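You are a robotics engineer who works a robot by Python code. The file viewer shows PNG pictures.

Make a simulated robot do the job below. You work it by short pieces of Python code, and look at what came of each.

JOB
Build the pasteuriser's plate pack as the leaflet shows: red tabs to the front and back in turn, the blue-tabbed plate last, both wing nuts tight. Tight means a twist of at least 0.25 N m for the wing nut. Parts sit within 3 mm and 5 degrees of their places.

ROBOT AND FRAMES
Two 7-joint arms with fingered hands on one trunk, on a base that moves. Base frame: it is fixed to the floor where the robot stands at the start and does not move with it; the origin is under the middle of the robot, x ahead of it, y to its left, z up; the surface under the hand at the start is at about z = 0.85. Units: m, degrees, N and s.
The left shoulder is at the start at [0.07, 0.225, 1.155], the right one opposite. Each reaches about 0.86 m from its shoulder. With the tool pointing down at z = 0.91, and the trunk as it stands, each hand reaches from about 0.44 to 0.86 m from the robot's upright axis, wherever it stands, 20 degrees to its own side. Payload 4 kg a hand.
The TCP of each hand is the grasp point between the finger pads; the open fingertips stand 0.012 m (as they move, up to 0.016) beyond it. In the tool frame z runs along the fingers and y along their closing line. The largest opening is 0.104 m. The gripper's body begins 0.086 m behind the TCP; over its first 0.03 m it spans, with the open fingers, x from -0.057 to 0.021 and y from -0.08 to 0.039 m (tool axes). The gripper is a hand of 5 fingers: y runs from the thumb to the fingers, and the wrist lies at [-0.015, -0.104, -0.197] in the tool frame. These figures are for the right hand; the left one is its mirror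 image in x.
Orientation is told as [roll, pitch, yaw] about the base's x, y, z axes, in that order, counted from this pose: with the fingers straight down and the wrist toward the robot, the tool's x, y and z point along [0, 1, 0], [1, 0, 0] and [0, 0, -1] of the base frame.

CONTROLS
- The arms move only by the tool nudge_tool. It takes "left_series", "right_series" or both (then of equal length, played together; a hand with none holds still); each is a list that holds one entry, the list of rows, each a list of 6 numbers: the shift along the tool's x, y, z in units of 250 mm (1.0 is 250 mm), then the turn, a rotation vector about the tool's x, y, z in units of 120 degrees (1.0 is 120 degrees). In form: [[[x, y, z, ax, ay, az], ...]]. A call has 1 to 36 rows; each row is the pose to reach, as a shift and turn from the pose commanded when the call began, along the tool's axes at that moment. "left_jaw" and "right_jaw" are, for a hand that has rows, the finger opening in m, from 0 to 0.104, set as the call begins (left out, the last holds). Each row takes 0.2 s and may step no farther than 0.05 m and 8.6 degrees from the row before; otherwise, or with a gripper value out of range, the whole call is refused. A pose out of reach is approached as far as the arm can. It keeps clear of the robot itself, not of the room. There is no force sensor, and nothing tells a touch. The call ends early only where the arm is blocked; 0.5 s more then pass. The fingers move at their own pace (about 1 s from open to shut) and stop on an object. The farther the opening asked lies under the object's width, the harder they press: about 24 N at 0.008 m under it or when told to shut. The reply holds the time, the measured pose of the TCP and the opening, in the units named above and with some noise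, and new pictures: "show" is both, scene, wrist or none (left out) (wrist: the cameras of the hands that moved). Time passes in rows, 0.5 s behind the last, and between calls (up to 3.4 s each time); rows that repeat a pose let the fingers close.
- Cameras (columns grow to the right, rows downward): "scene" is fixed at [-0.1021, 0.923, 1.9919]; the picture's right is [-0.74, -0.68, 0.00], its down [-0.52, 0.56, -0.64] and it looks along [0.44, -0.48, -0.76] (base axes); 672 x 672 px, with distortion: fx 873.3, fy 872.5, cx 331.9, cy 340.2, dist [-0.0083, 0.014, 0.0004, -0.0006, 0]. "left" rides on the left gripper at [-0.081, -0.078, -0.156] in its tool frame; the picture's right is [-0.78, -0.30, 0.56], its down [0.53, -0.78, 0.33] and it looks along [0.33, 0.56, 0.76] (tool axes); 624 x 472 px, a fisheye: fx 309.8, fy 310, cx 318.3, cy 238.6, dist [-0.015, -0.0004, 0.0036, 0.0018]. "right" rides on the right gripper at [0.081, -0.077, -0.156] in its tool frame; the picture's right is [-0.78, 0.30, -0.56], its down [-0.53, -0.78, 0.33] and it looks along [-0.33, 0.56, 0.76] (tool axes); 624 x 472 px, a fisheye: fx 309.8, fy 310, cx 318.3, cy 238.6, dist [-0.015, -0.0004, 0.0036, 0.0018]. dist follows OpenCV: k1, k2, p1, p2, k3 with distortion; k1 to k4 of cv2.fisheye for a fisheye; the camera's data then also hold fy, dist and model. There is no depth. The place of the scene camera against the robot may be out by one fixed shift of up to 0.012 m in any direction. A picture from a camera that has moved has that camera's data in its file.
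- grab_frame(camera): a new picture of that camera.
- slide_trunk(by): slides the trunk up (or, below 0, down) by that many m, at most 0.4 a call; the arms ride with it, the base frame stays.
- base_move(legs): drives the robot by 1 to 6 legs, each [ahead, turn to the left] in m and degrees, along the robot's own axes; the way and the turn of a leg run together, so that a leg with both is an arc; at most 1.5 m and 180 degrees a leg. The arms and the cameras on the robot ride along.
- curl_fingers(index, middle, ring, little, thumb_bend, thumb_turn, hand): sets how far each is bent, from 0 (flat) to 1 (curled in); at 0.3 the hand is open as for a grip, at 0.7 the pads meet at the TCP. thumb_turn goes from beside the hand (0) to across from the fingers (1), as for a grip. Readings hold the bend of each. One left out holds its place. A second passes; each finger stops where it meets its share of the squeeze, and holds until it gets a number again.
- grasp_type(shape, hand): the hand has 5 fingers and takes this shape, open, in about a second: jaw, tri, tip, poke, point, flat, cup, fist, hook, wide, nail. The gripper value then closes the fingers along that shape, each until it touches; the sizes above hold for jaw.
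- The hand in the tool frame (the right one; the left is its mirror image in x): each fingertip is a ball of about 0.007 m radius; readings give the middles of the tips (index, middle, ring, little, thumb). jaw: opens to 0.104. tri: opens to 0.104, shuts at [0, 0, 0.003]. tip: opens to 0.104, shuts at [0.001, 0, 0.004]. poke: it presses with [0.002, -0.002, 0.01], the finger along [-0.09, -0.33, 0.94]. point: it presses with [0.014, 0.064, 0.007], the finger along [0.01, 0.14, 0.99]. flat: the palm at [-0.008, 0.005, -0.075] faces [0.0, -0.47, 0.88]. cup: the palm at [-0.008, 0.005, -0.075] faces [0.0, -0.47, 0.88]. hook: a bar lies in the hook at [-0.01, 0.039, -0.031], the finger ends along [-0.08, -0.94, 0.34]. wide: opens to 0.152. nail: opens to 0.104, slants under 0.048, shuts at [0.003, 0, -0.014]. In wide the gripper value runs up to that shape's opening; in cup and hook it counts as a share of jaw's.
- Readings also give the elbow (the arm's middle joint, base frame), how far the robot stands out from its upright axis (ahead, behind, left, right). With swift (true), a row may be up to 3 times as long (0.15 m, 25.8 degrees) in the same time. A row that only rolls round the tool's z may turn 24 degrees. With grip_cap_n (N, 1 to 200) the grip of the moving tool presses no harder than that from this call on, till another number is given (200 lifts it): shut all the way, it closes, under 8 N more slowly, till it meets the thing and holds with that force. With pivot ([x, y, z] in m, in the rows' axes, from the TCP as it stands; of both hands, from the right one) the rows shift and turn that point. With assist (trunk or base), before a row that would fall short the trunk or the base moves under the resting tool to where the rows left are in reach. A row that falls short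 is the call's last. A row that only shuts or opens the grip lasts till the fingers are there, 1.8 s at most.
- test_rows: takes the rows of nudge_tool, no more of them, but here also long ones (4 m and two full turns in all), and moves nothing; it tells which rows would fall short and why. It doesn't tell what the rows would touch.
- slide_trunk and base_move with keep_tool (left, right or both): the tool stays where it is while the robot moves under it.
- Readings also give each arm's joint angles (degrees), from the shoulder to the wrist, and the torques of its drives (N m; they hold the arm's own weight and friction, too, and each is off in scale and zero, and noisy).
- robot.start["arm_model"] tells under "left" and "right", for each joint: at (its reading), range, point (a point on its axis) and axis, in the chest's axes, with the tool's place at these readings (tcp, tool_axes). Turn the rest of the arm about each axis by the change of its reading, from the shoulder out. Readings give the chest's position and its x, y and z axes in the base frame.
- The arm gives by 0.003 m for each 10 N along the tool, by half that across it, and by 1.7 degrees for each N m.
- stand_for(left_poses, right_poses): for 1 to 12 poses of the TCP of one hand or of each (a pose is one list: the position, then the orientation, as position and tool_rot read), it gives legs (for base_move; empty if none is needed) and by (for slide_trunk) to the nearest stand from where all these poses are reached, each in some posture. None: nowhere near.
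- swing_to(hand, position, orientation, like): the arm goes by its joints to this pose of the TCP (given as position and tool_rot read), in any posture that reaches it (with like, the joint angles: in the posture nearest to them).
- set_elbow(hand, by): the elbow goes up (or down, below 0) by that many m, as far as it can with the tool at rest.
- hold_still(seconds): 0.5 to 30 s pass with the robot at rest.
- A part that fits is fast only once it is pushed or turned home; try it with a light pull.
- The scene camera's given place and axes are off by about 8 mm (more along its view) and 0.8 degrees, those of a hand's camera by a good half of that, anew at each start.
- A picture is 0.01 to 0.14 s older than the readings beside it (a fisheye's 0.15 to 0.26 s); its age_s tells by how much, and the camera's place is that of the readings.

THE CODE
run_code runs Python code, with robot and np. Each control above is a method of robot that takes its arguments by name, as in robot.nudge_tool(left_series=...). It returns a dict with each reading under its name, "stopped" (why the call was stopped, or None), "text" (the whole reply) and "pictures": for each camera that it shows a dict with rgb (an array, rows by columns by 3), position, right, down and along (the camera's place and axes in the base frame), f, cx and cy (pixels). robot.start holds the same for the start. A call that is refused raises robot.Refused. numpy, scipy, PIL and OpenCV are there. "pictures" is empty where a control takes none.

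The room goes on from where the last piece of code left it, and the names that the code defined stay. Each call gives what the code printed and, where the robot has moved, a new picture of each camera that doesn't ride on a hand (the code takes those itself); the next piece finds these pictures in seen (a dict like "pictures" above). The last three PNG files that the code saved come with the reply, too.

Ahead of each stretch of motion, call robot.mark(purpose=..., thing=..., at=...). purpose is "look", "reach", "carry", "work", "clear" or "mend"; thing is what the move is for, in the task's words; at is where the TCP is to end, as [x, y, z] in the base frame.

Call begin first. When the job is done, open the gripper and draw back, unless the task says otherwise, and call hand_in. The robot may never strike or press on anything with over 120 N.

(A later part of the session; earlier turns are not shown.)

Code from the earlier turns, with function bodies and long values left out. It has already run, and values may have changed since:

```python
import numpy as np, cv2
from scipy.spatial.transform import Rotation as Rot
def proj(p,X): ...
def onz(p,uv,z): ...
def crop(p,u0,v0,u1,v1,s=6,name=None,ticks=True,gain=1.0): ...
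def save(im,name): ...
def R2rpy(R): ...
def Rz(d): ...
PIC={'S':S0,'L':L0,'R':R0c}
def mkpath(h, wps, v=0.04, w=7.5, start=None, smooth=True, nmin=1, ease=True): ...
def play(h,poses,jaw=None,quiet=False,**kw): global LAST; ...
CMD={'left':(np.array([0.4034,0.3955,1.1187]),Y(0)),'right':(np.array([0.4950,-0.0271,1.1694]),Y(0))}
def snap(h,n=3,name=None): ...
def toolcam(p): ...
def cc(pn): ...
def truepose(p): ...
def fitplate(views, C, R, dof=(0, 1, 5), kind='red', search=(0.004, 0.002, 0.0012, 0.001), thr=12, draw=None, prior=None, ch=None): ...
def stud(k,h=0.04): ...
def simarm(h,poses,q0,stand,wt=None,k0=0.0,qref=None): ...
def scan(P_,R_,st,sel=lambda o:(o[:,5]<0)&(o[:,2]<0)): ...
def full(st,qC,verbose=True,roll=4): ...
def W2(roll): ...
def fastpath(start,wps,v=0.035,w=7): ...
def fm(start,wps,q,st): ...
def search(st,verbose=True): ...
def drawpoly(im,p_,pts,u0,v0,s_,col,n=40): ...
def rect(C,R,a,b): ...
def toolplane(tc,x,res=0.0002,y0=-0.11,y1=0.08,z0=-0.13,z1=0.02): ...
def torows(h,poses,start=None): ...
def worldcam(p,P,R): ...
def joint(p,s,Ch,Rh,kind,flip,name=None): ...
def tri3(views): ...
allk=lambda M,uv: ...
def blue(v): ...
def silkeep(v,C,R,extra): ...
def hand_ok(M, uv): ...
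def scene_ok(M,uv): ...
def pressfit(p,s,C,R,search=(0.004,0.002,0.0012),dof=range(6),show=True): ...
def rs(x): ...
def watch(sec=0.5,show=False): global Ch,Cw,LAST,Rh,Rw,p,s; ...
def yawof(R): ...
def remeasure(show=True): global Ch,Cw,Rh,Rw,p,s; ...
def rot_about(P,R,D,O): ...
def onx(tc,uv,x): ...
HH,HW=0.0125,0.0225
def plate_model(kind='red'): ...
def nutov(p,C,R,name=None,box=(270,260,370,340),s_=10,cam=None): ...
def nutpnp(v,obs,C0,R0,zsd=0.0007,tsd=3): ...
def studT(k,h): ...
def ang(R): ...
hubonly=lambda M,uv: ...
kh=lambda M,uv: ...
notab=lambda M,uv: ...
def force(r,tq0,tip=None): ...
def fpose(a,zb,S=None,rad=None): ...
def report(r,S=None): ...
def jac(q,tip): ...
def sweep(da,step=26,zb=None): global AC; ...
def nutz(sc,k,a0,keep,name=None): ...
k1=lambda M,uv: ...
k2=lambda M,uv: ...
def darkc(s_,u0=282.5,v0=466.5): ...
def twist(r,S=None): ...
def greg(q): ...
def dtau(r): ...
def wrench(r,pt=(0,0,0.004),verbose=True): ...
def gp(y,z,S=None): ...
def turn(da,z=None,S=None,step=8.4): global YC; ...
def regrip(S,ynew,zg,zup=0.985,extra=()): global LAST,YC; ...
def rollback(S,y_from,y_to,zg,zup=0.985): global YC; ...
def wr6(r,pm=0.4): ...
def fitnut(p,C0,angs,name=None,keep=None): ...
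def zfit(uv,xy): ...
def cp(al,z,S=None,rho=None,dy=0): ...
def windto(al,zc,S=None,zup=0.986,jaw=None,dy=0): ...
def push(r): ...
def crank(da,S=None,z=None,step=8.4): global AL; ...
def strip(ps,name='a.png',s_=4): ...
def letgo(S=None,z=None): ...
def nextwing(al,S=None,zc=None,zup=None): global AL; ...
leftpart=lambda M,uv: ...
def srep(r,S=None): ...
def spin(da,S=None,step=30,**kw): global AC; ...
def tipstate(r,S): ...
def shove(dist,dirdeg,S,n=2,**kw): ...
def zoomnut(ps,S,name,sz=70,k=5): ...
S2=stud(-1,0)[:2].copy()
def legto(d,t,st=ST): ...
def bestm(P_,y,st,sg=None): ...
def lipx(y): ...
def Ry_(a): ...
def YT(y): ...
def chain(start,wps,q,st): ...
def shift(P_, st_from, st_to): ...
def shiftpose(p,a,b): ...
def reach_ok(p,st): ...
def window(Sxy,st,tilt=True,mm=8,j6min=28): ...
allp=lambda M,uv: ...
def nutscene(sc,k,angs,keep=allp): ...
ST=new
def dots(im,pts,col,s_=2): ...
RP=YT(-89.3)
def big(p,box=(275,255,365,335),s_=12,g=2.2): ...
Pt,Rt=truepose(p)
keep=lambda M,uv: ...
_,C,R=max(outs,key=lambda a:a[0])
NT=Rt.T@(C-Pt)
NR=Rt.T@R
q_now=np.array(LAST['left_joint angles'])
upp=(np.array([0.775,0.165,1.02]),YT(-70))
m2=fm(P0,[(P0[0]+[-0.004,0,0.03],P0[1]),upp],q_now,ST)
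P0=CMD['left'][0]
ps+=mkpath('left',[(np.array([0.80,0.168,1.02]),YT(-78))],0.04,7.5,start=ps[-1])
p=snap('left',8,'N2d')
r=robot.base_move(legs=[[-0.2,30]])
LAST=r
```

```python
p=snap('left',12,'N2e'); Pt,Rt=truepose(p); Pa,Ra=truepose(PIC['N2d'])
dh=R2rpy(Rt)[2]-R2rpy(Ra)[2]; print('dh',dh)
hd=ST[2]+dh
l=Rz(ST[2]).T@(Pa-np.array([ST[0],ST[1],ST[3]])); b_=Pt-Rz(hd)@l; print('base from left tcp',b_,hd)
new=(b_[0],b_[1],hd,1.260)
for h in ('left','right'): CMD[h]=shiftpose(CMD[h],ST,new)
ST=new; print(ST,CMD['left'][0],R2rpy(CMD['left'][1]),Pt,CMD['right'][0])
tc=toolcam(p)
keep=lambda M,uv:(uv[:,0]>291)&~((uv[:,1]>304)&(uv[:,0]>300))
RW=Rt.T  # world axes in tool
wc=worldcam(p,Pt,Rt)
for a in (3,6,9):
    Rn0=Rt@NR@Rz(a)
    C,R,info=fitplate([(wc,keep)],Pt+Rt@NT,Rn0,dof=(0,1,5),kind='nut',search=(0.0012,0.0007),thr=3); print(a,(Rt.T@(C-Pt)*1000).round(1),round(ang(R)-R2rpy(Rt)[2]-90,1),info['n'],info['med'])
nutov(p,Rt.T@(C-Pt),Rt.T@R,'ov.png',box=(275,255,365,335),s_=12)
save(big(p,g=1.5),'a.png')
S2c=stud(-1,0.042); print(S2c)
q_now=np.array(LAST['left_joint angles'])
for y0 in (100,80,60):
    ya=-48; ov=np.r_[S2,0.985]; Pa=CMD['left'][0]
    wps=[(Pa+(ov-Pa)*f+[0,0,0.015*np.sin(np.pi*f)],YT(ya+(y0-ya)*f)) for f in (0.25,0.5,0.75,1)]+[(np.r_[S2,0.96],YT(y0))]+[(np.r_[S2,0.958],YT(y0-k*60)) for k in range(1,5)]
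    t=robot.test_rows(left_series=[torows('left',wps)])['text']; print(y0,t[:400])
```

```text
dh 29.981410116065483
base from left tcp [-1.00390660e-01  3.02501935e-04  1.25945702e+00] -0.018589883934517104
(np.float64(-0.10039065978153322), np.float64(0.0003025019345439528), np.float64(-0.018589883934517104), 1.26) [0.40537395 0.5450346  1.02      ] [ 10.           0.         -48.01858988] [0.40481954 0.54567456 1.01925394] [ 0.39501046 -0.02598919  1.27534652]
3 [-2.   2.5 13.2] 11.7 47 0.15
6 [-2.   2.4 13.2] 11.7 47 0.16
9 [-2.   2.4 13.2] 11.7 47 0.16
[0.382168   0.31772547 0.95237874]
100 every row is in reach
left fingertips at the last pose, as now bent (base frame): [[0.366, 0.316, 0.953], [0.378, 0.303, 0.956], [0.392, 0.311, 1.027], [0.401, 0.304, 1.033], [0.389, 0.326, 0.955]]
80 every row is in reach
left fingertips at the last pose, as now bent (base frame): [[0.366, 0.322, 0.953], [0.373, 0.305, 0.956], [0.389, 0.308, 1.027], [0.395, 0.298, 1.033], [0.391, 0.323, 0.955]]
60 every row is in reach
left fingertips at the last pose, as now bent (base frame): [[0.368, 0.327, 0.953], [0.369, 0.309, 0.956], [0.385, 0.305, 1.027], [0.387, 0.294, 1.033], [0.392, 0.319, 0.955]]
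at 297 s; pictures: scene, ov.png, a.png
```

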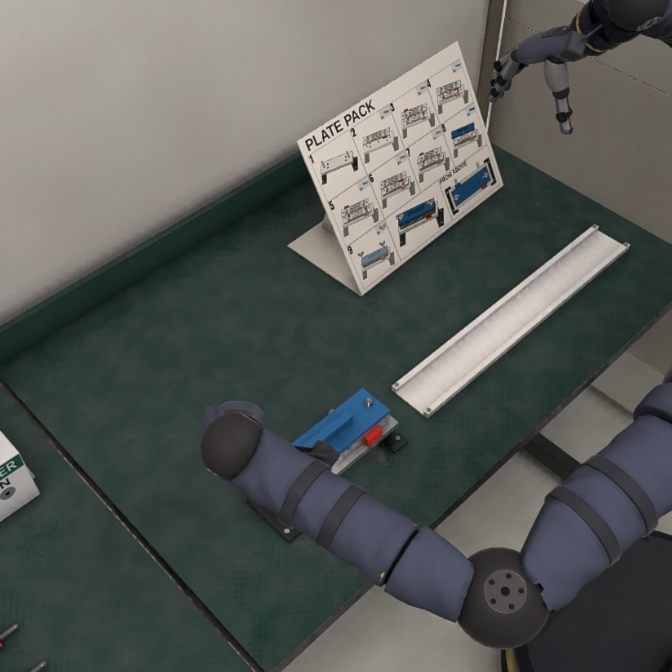

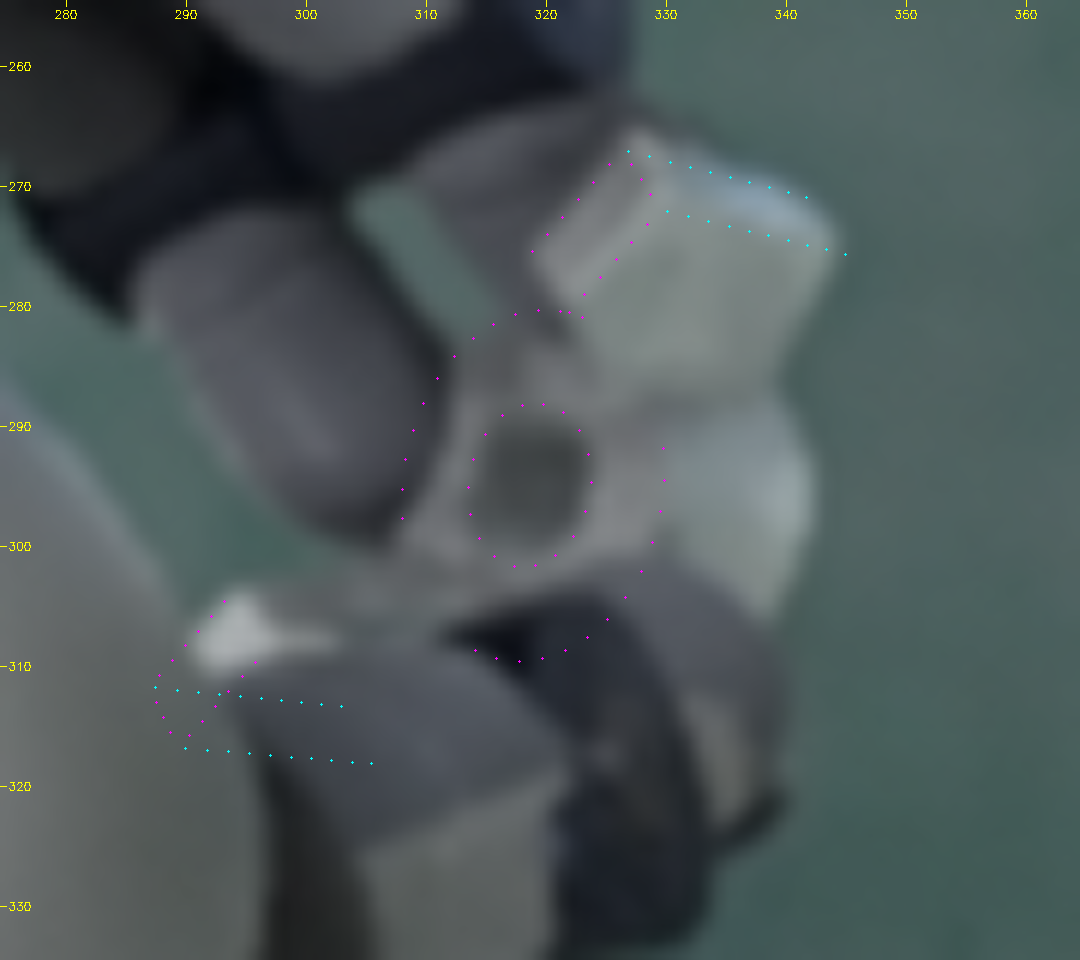

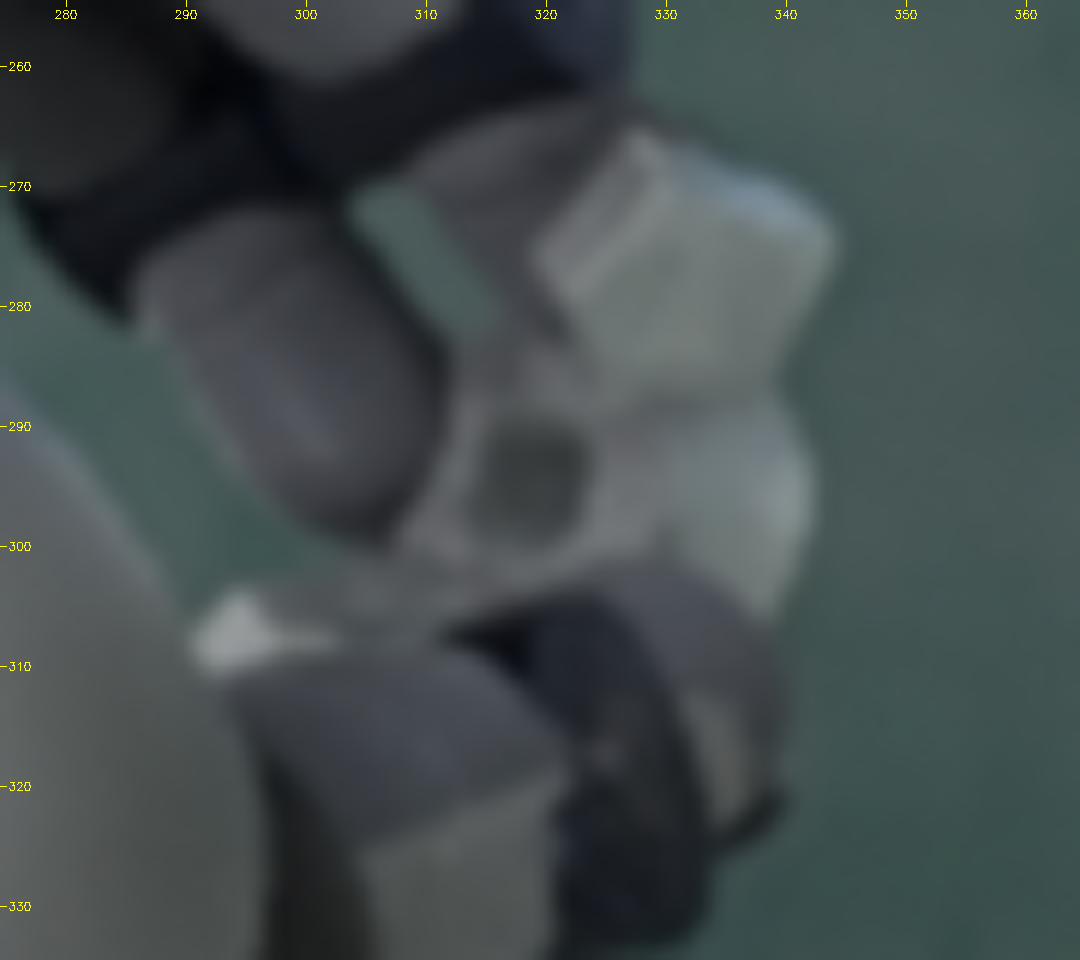

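```python
from scipy.optimize import least_squares
def nutdraw(p,C,R,box=(285,258,355,318),s_=10,g=1.7):
    v=toolcam(p); im=crop(p,*box,s_,gain=g)
    th=np.radians(np.arange(0,360,12)); circ=lambda r_,z:np.c_[r_*np.cos(th),r_*np.sin(th),np.full(len(th),z)]
    Mp=plate_model('nut')[0]
    ex=[[sg*0.02,t*0.002,z] for sg in (1,-1) for t in (1,-1) for z in np.arange(0.0085,0.0226,0.002)]
    for pts,col in ((Mp,(255,0,255)),(np.array(ex),(0,255,255)),(circ(0.009,0),(255,255,0))):
        for a in proj(v,C+pts@R.T): cv2.circle(im,(int((a[0]-box[0]+0.5)*s_),int((a[1]-box[1]+0.5)*s_)),1,col,-1)
    return im
NT=Rt.T@(C-Pt); NR=Rt.T@R
top=NT+NR@np.array([0,0,HH])
ims=[]
for (ty,tx) in [(0,0),(6,0),(0,6),(0,-6)]:
    R_=Rot.from_rotvec(np.radians([tx,ty,0])).as_matrix()@NR; C_=top-R_@np.array([0,0,HH]); print(ty,tx,R_[:,2].round(2))
    ims.append(nutdraw(p,C_,R_))
save(np.vstack([np.hstack(ims[:2]),np.hstack(ims[2:])]),'ov.png')
print(np.unique(plate_model('nut')[0].round(4)[:,2]), plate_model('nut')[0][plate_model('nut')[0][:,2]>0.02].round(4))
```

```text
0 0 [ 0.17  0.   -0.98]
6 0 [ 0.07  0.   -1.  ]
0 6 [ 0.17  0.1  -0.98]
0 -6 [ 0.17 -0.1  -0.98]
[0.0125 0.0225] [[ 0.013   0.002   0.0225]
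 [ 0.013  -0.002   0.0225]
 [ 0.0142  0.002   0.0225]
 [ 0.0142 -0.002   0.0225]
 [ 0.0154  0.002   0.0225]
 [ 0.0154 -0.002   0.0225]
 [ 0.0166  0.002   0.0225]
 [ 0.0166 -0.002   0.0225]
 [ 0.0178  0.002   0.0225]
 [ 0.0178 -0.002   0.0225]
 [ 0.019   0.002   0.0225]
 [ 0.019  -0.002   0.0225]
 [ 0.02   -0.001   0.0225]
 [ 0.02    0.      0.0225]
 [ 0.02    0.001   0.0225]
 [-0.013   0.002   0.0225]
 [-0.013  -0.002   0.0225]
 [-0.0142  0.002   0.0225]
 [-0.0142 -0.002   0.0225]
 [-0.0154  0.002   0.0225]
 [-0.0154 -0.002   0.0225]
 [-0.0166  0.002   0.0225]
 [-0.0166 -0.002   0.0225]
 [-0.0178  0.002   0.0225]
 [-0.0178 -0.002   0.0225]
 [-0.019   0.002   0.0225]
 [-0.019  -0.002   0.0225]
 [-0.02   -0.001   0.0225]
 [-0.02    0.      0.0225]
 [-0.02    0.001   0.0225]]
at 297 s; pictures: ov.png
```

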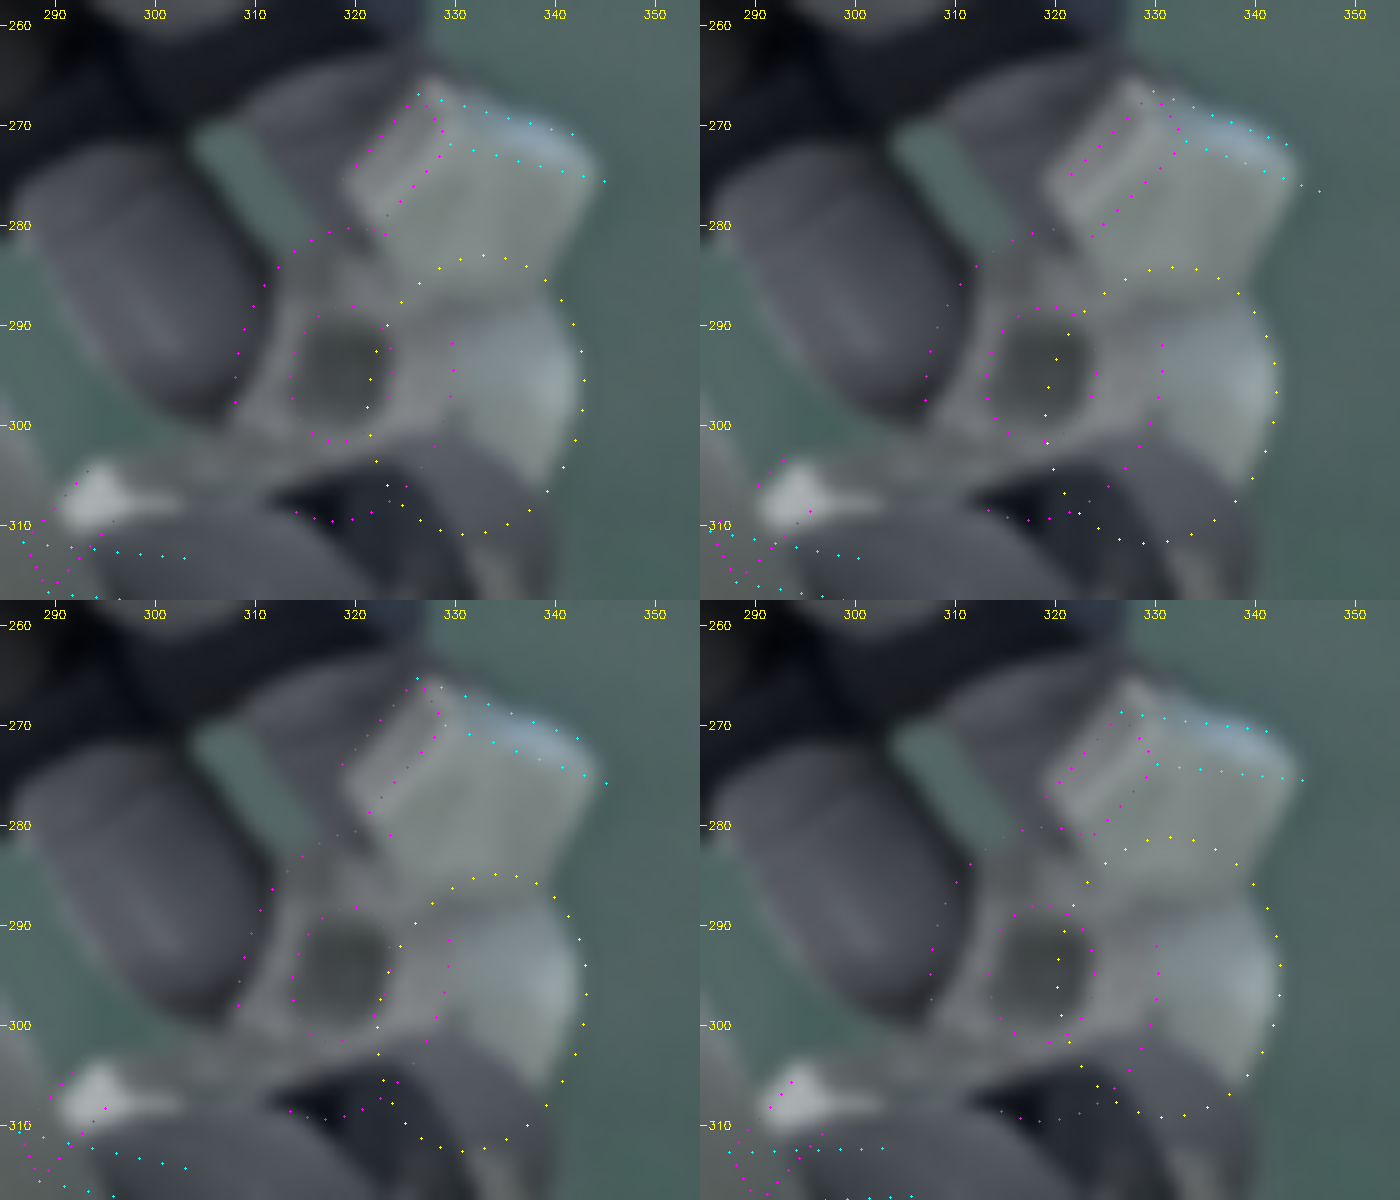

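```python
NR=Rot.from_rotvec(np.radians([2.5,1.5,0])).as_matrix()@NR; NT=top-NR@np.array([0,0,HH]); print(NR[:,2].round(3),(NT*1000).round(1))
TIPZ=0.9524
def npose(psi,zf,S=None):
    S=S2 if S is None else S; R=Rz(psi)@NR.T
    return (np.array([S[0],S[1],zf])-R@NT,R)
PS0=180.0
print(R2rpy(npose(PS0,0.97)[1]))
Pa,Ra=CMD['left']; Pe,Re=npose(PS0,TIPZ+0.017)
n=18; ps=[]
rv=Rot.from_matrix(Ra.T@Re).as_rotvec(); print(np.degrees(rv))
def prof(n):
    w=np.minimum(1,np.minimum(np.arange(1,n+1)/2.0,(n-np.arange(n))/2.5)); return np.cumsum(w)/w.sum()
for f in prof(n):
    P_=Pa+(Pe-Pa)*f; P_[2]=Pa[2]+(Pe[2]-Pa[2])*f**3
    ps.append((P_,Ra@Rot.from_rotvec(rv*f).as_matrix()))
rows=torows('left',ps); print(np.abs(np.diff(np.array(rows)[:,3:]*120,axis=0)).max())
print(robot.test_rows(left_series=[rows])['text'][:200])
o=simarm('left',ps,q_now,ST)
for a,p_ in list(zip(o,ps))[::2]: print(p_[0].round(3),a[0].round(0),np.round(a[1],2))
```

```text
[ 0.147  0.043 -0.988] [-1.6  1.9 13.2]
[ 8.46786364 -2.49151619 77.91309689]
[  18.82304765    1.87857204 -124.48839851]
7.454395120630636
every row is in reach
left fingertips at the last pose, as now bent (base frame): [[0.392, 0.327, 0.978], [0.374, 0.33, 0.981], [0.365, 0.312, 1.052], [0.353, 0.313, 1.057], [0.379, 0.305, 0.979]]
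[0.405 0.538 1.02 ] [ 18.  78. -12.  82. 102. -64. -58.] [0.01 0.55 1.2 ]
[0.402 0.511 1.02 ] [  5.  88. -10.  95.  97. -47. -31.] [-0.01  0.55  1.25]
[0.399 0.483 1.019] [  1.  90.  -9. 106.  75. -45.   5.] [-0.01  0.56  1.26]
[0.396 0.456 1.018] [  9.  79. -10. 114.  53. -63.  29.] [-0.    0.55  1.2 ]
[0.393 0.428 1.015] [ 19.  68. -17. 119.  39. -83.  45.] [0.03 0.53 1.15]
[0.391 0.401 1.011] [  27.   58.  -23.  120.   28. -100.   57.] [0.07 0.5  1.11]
[0.388 0.373 1.004] [  33.   49.  -29.  118.   19. -115.   68.] [0.1  0.47 1.08]
[0.385 0.346 0.996] [  41.   44.  -40.  115.   19. -115.   86.] [0.14 0.45 1.09]
[0.383 0.321 0.985] [  56.   45.  -60.  109.   37. -115.  113.] [0.18 0.45 1.13]
at 297 s; pictures: scene
```

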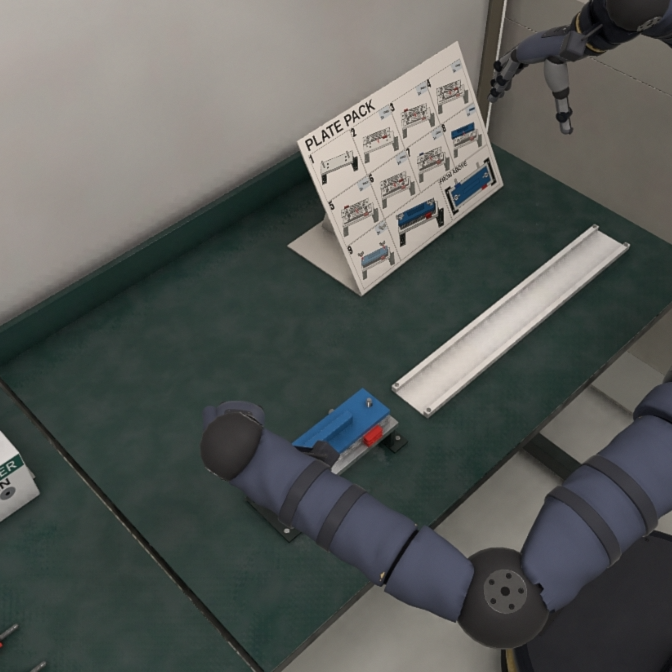

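```python
PS0=170.0
Pa,Ra=CMD['left']; Pe,Re=npose(PS0,TIPZ+0.017)
n=17; ps=[]; rv=Rot.from_matrix(Ra.T@Re).as_rotvec()
for f in prof(n):
    P_=Pa+(Pe-Pa)*f; P_[2]=Pa[2]+(Pe[2]-Pa[2])*f**3
    ps.append((P_,Ra@Rot.from_rotvec(rv*f).as_matrix()))
robot.mark(purpose='carry',thing='second wing nut',at=[0.382,0.318,0.959])
r=play('left',ps,quiet=True); print(r['time'],r['left_position'],CMD['left'][0].round(4),r['left_tool_rot'],R2rpy(CMD['left'][1]).round(1),r['left_joint angles'],r['left_elbow'],r['left_finger_gap'],[r['left_fingertips'][i] for i in (0,1,4)],r['stopped']); wrench(r)
p=snap('left',12,'N2f'); Pt,Rt=truepose(p); print(Pt.round(4),R2rpy(Rt).round(2)); tc=toolcam(p)
sc=snap('scene',12,'S11'); scc=cc(sc)
box=(280,250,390,340); s_=10
im=nutdraw(p,NT,NR,box=box,s_=s_,g=1.5)
th=np.radians(np.arange(0,360,20))
for z in (TIPZ,TIPZ-0.0139):
    for a in proj(tc,(np.c_[S2[0]+0.004*np.cos(th),S2[1]+0.004*np.sin(th),np.full(len(th),z)]-Pt)@Rt): cv2.circle(im,(int((a[0]-box[0]+0.5)*s_),int((a[1]-box[1]+0.5)*s_)),1,(255,0,0),-1)
save(im,'ov.png')
u=proj(scc,np.array([[S2[0],S2[1],TIPZ+0.015]]))[0].astype(int); box2=(u[0]-35,u[1]-40,u[0]+35,u[1]+30)
nutov(p,Pt+Rt@NT,Rt@NR,None) if False else None
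im=crop(sc,*box2,14,gain=1.5)
for a in proj(scc,Pt+Rt@NT+plate_model('nut')[0]@(Rt@NR).T): cv2.circle(im,(int((a[0]-box2[0]+0.5)*14),int((a[1]-box2[1]+0.5)*14)),1,(255,0,255),-1)
for a in proj(scc,np.c_[S2[0]+0.004*np.cos(th),S2[1]+0.004*np.sin(th),np.full(len(th),TIPZ)]): cv2.circle(im,(int((a[0]-box2[0]+0.5)*14),int((a[1]-box2[1]+0.5)*14)),1,(255,0,0),-1)
save(im,'sv.png')
```

```text
300.9 [0.3812, 0.3166, 0.9828] [0.3815 0.3153 0.9826] [8.7, -2.1, 67.9] [ 8.5 -2.5 67.9] [75.5, 50.3, -87.7, 111.2, 50.9, -115.1, 121.3] [0.1894, 0.4681, 1.2057] 0.008 [[-0.0093, 0.0129, 0.0039], [0.0088, 0.012, 0.0037], [0.0017, -0.0102, 0.0034]] None
   F [ 0.5  0.6 -0.5] clockwise twist 0.05 +- 0.08 dtau [-0.16  0.5   0.13 -0.21 -0.09  0.04 -0.02]
[0.3799 0.316  0.9828] [ 8.69 -2.21 67.86]
at 301 s; pictures: scene, ov.png, sv.png
```

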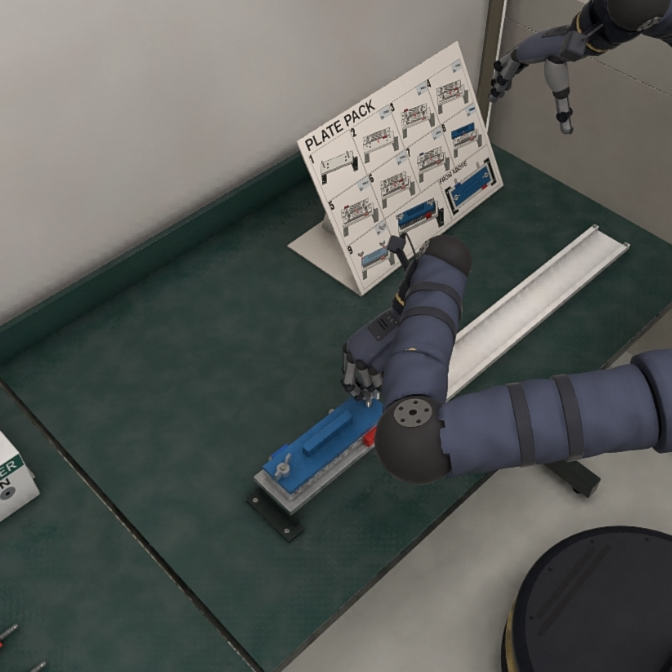

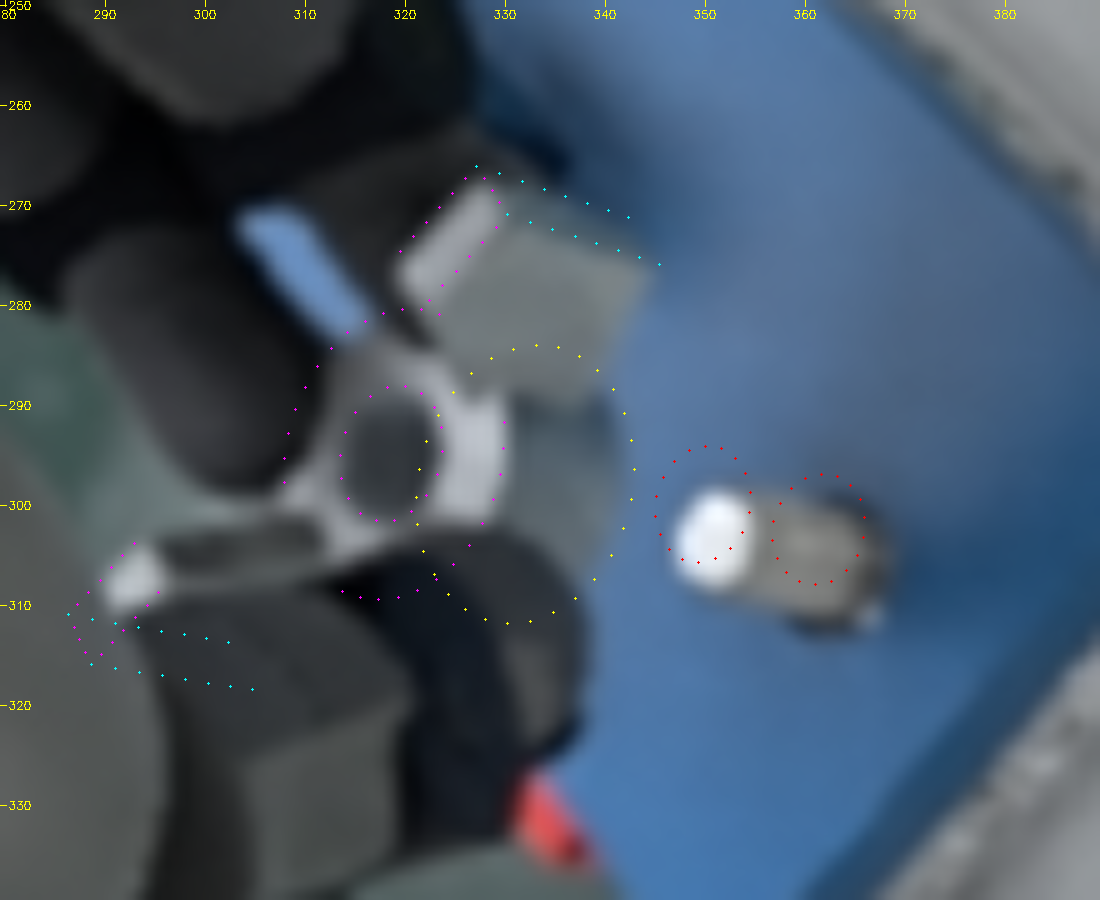

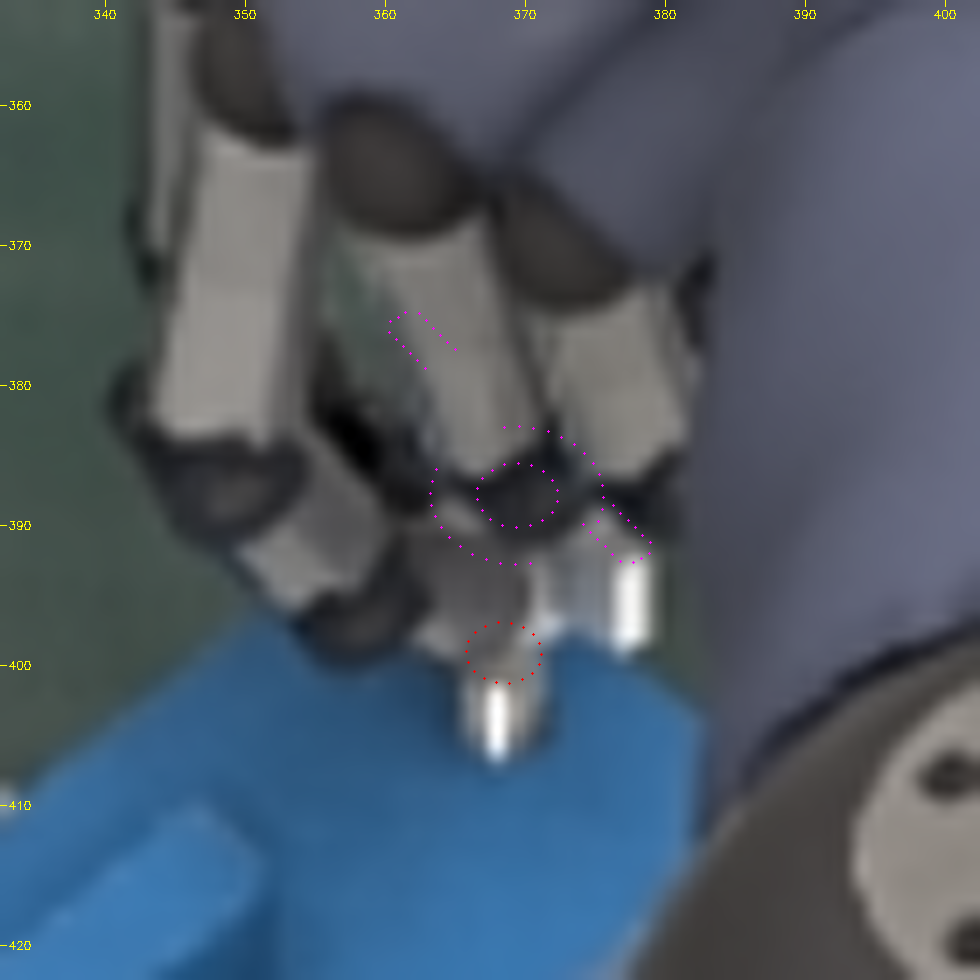

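```python
wc=worldcam(p,Pt,Rt)
def blob(p,u,v,r=7,bright=True,q=0.5):
    a=p['rgb'][int(v)-r:int(v)+r+1,int(u)-r:int(u)+r+1].astype(float)[...,0]
    a=a if bright else -a
    yy,xx=np.mgrid[-r:r+1,-r:r+1]; m=(xx**2+yy**2<=r*r)
    t=np.percentile(a[m],30); w=np.clip((a-(t+q*(a[m].max()-t)))/(0.2*(a[m].max()-t))+0.5,0,1)*m
    return np.array([int(u)+(w*xx).sum()/w.sum(),int(v)+(w*yy).sum()/w.sum()])
us=blob(p,351,303); print('stud px',us)
Sh=onz(wc,us,TIPZ)[0]; print('stud by hand cam',Sh.round(4),'scene',S2.round(4))
C,R,info=fitplate([(wc,keep)],Pt+Rt@NT,Rt@NR,dof=(0,1,5),kind='nut',search=(0.0012,0.0007),thr=3)
print('nut foot',C.round(4),round(ang(R),1),info['n'],info['med'],'in tool',(Rt.T@(C-Pt)*1000).round(1))
print('offset stud-nut mm',((Sh-C)[:2]*1000).round(1))
print('cam azimuth',np.round(np.array(wc['position'])-Sh,3))
for i in range(3):
    q_=snap('left',8); print(truepose(q_)[0].round(4))
```

```text
stud px [351.0891309  303.47224191]
stud by hand cam [0.3811 0.3151 0.9524] scene [0.3822 0.3177]
nut foot [0.3804 0.3181 0.9695] 169.5 51 0.19 in tool [-1.6  1.6 13.2]
offset stud-nut mm [ 0.8 -2.9]
cam azimuth [ 0.062 -0.111  0.167]
[0.3799 0.316  0.9828]
[0.3799 0.316  0.9828]
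[0.3799 0.316  0.9828]
at 301 s; pictures: none, as the robot has not moved
```

```python
S2c=S2+np.array([0.0013,-0.00165])
ps=[npose(PS0,TIPZ+z,S2c) for z in (0.009,0.003,-0.0005,-0.003,-0.005,-0.0062)]
r=play('left',ps,quiet=True); print(r['time'],r['left_position'],CMD['left'][0].round(4),r['left_tool_rot'],r['left_finger_gap'],[r['left_fingertips'][i] for i in (0,1,4)],r['stopped']); wrench(r); push(r)
p=snap('left',10,'N2g'); Pt,Rt=truepose(p); print(Pt.round(4),R2rpy(Rt).round(2)); wc=worldcam(p,Pt,Rt)
C,R,info=fitplate([(wc,keep)],Pt+Rt@NT,Rt@NR,dof=(0,1,5),kind='nut',search=(0.0012,0.0007),thr=3)
print('nut foot',C.round(4),round(ang(R),1),info['n'],info['med'],'in tool',(Rt.T@(C-Pt)*1000).round(1))
save(nutdraw(p,NT,NR,box=box,s_=10,g=1.5),'ov.png')
sc=snap('scene',10); scc=cc(sc); im=crop(sc,*box2,14,gain=1.5)
for a in proj(scc,Pt+Rt@NT+plate_model('nut')[0]@(Rt@NR).T): cv2.circle(im,(int((a[0]-box2[0]+0.5)*14),int((a[1]-box2[1]+0.5)*14)),1,(255,0,255),-1)
save(im,'sv.png')
```

```text
302.5 [0.3812, 0.3136, 0.9598] [0.3828 0.3137 0.9594] [8.7, -2.2, 67.7] 0.008 [[-0.0093, 0.0129, 0.0039], [0.0088, 0.012, 0.0037], [0.0017, -0.0102, 0.0034]] None
   F [ 0.1  0.3 -0.5] clockwise twist 0.06 +- 0.08 dtau [-0.3   0.28  0.03 -0.11 -0.    0.03 -0.05]
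t 302.5 yaw [8.7, -2.2, 67.7] err tool [ 1.5 -0.7 -0.2] gap 0.008 [[-0.0093, 0.0129, 0.0039], [0.0017, -0.0102, 0.0034]] F tool [0.3 0.1 0.3] res [-0.11  0.16  0.19 -0.1  -0.05  0.07 -0.04] None
[0.382  0.3138 0.9593] [ 8.69 -2.22 67.72]
nut foot [0.3824 0.3159 0.9461] 169.9 50 0.19 in tool [-1.6  1.6 13.2]
at 303 s; pictures: scene, ov.png, sv.png
```

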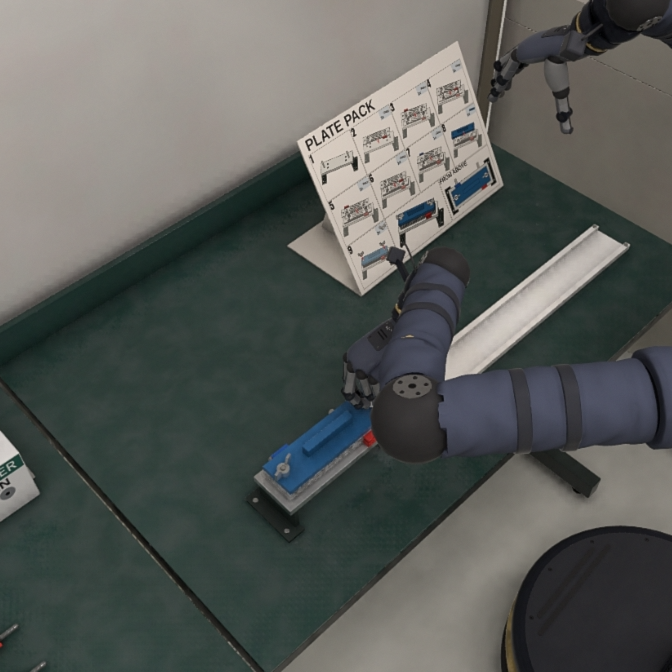

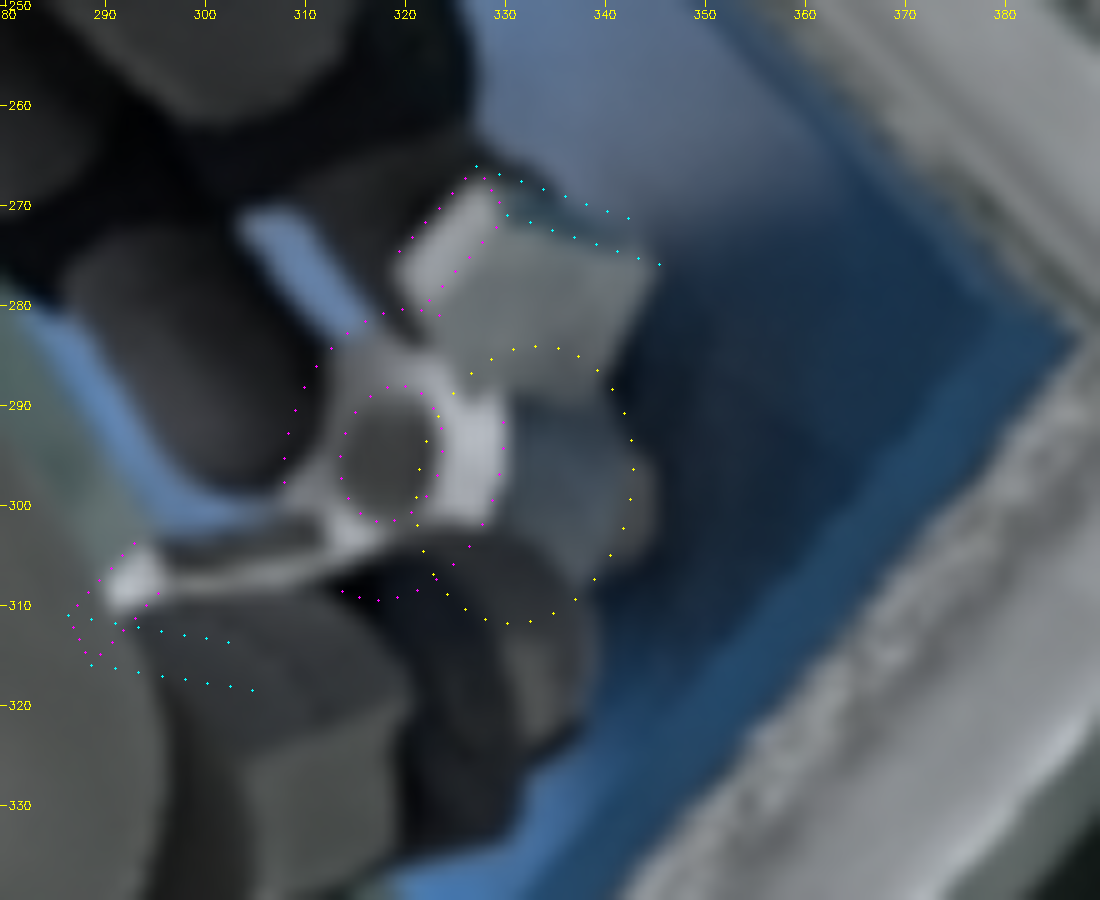

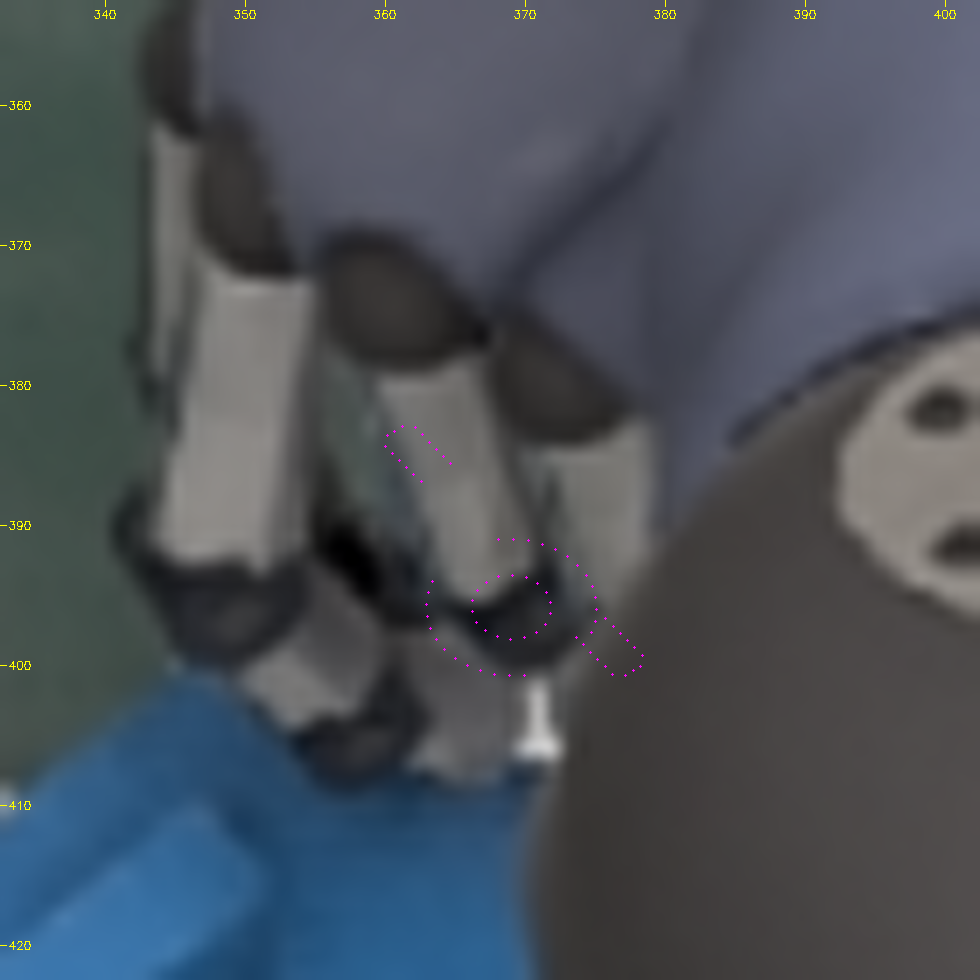

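```python
S2d=np.array([0.3823,0.3165]); n=28; ps=[]
for i in range(1,n+1):
    f=i/n; S_=S2c+(S2d-S2c)*min(1,i/5)
    ps.append(npose(PS0-8.3*i,TIPZ-0.0062-0.0022*min(1,i/6)-0.0010*f,S_))
rows=torows('left',ps); t=robot.test_rows(left_series=[rows])['text']; print(t[:100])
o=simarm('left',ps,np.array(LAST['left_joint angles']),ST); print(o[13][0].round(0),o[-1][0].round(0),np.abs(np.diff([a[0] for a in o],axis=0)).max())
if t.startswith('every'):
    robot.mark(purpose='work',thing='second wing nut',at=[0.382,0.317,0.956])
    r=play('left',ps,quiet=True); PSI=PS0-8.3*n
    print(r['time'],r['left_position'],CMD['left'][0].round(4),r['left_tool_rot'],R2rpy(CMD['left'][1]).round(1),r['left_joint angles'],r['left_elbow'],r['left_finger_gap'],[r['left_fingertips'][i] for i in (0,1,4)],r['stopped']); wrench(r); push(r)
    p=snap('left',10,'N2h'); Pt,Rt=truepose(p); print(Pt.round(4),R2rpy(Rt).round(2))
    save(nutdraw(p,NT,NR,box=box,s_=10,g=1.5),'ov.png')
    sc=snap('scene',10); scc=cc(sc); im=crop(sc,*box2,14,gain=1.5)
    for a in proj(scc,Pt+Rt@NT+plate_model('nut')[0]@(Rt@NR).T): cv2.circle(im,(int((a[0]-box2[0]+0.5)*14),int((a[1]-box2[1]+0.5)*14)),1,(255,0,255),-1)
    save(im,'sv.png')
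```

```text
every row is in reach
left fingertips at the last pose, as now bent (base frame): [[0.369, 0.323, 0.
[  99.   79. -121.  114.   85.  -29.  -17.] [  90.   46. -112.   69.  127.  -98. -149.] 21.705269885182314
308.5 [0.3855, 0.3175, 0.9564] [0.3846 0.3175 0.9562] [9.1, -2.9, -164.9] [   8.5   -2.5 -164.5] [87.8, 46.5, -107.5, 68.5, 125.0, -100.4, -148.5] [0.2078, 0.4515, 1.2467] 0.009 [[-0.0077, 0.0099, 0.003], [0.0098, 0.0117, 0.0032], [0.0, -0.0102, 0.0032]] None
   F [-2.3 -0.6 -2.5] clockwise twist 0.05 +- 0.08 dtau [-1.56  0.01 -1.26  0.74  0.05 -0.19 -0.02]
t 308.5 yaw [9.1, -2.9, -164.9] err tool [ 0.2 -0.9 -0.2] gap 0.009 [[-0.0077, 0.0099, 0.003], [0.0, -0.0102, 0.0032]] F tool [-0.2  2.1  2.8] res [ 0.25  0.17 -0.29  0.13 -0.03 -0.06 -0.03] None
[0.3851 0.318  0.9578] [   9.07   -2.8  -164.79]
at 308 s; pictures: scene, ov.png, sv.png
```

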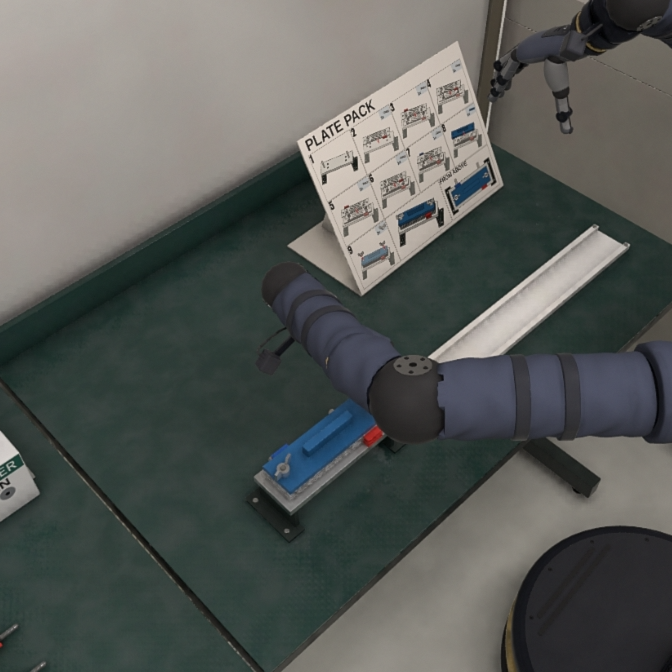

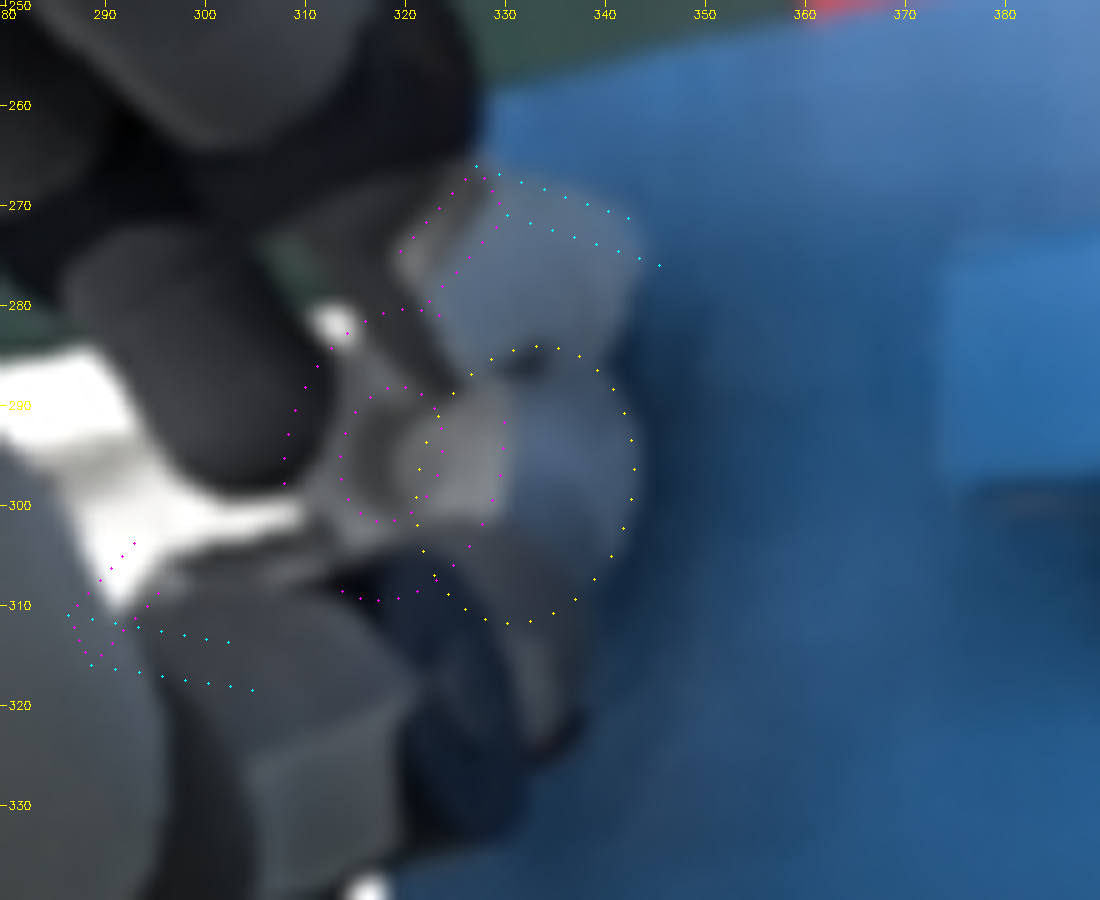

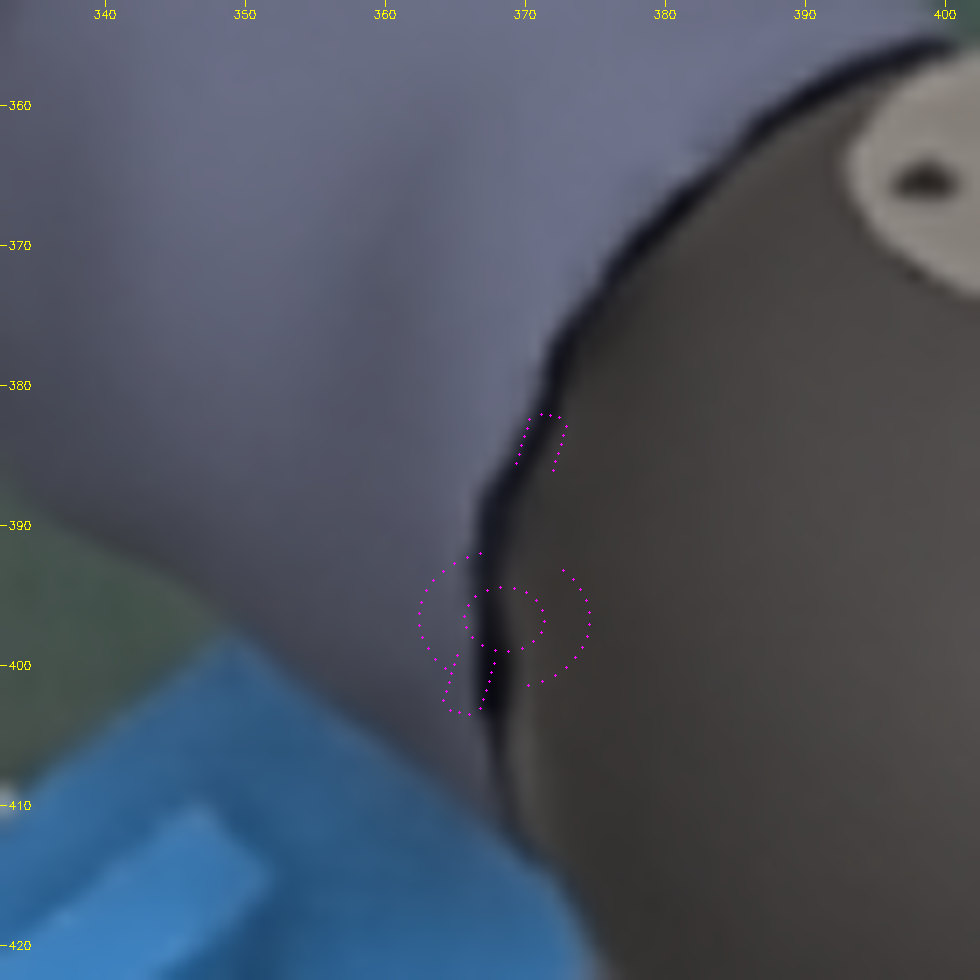

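```python
Pc,Rc=CMD['left']
r=play('left',[(Pc+[0,0,0.0025],Rc),(Pc+[0,0,0.0048],Rc)],quiet=True); print(r['left_position'],CMD['left'][0].round(4)); wrench(r); push(r)
p2=snap('left',10,'N2i'); Pt2,Rt2=truepose(p2); print(Pt2.round(4))
save(np.hstack([nutdraw(PIC['N2h'],NT,NR,box=(285,255,380,335),s_=8,g=1.6),nutdraw(p2,NT,NR,box=(285,255,380,335),s_=8,g=1.6)]),'ov.png')
```

```text
[0.385, 0.3175, 0.9584] [0.3846 0.3175 0.961 ]
   F [-3.8  0.9  4. ] clockwise twist -0.07 +- 0.08 dtau [ 0.59  0.83  0.29  1.3   0.26 -1.09  0.21]
t 309.1 yaw [9.1, -2.9, -165.0] err tool [-0.3 -0.5  2.6] gap 0.0085 [[-0.0077, 0.0099, 0.003], [0.0, -0.0102, 0.0032]] F tool [-1.6  3.8 -4.4] res [ 0.03 -0.13  0.4   0.88 -0.    0.11  0.05] None
[0.3856 0.3182 0.9566]
at 309 s; pictures: scene, ov.png
```

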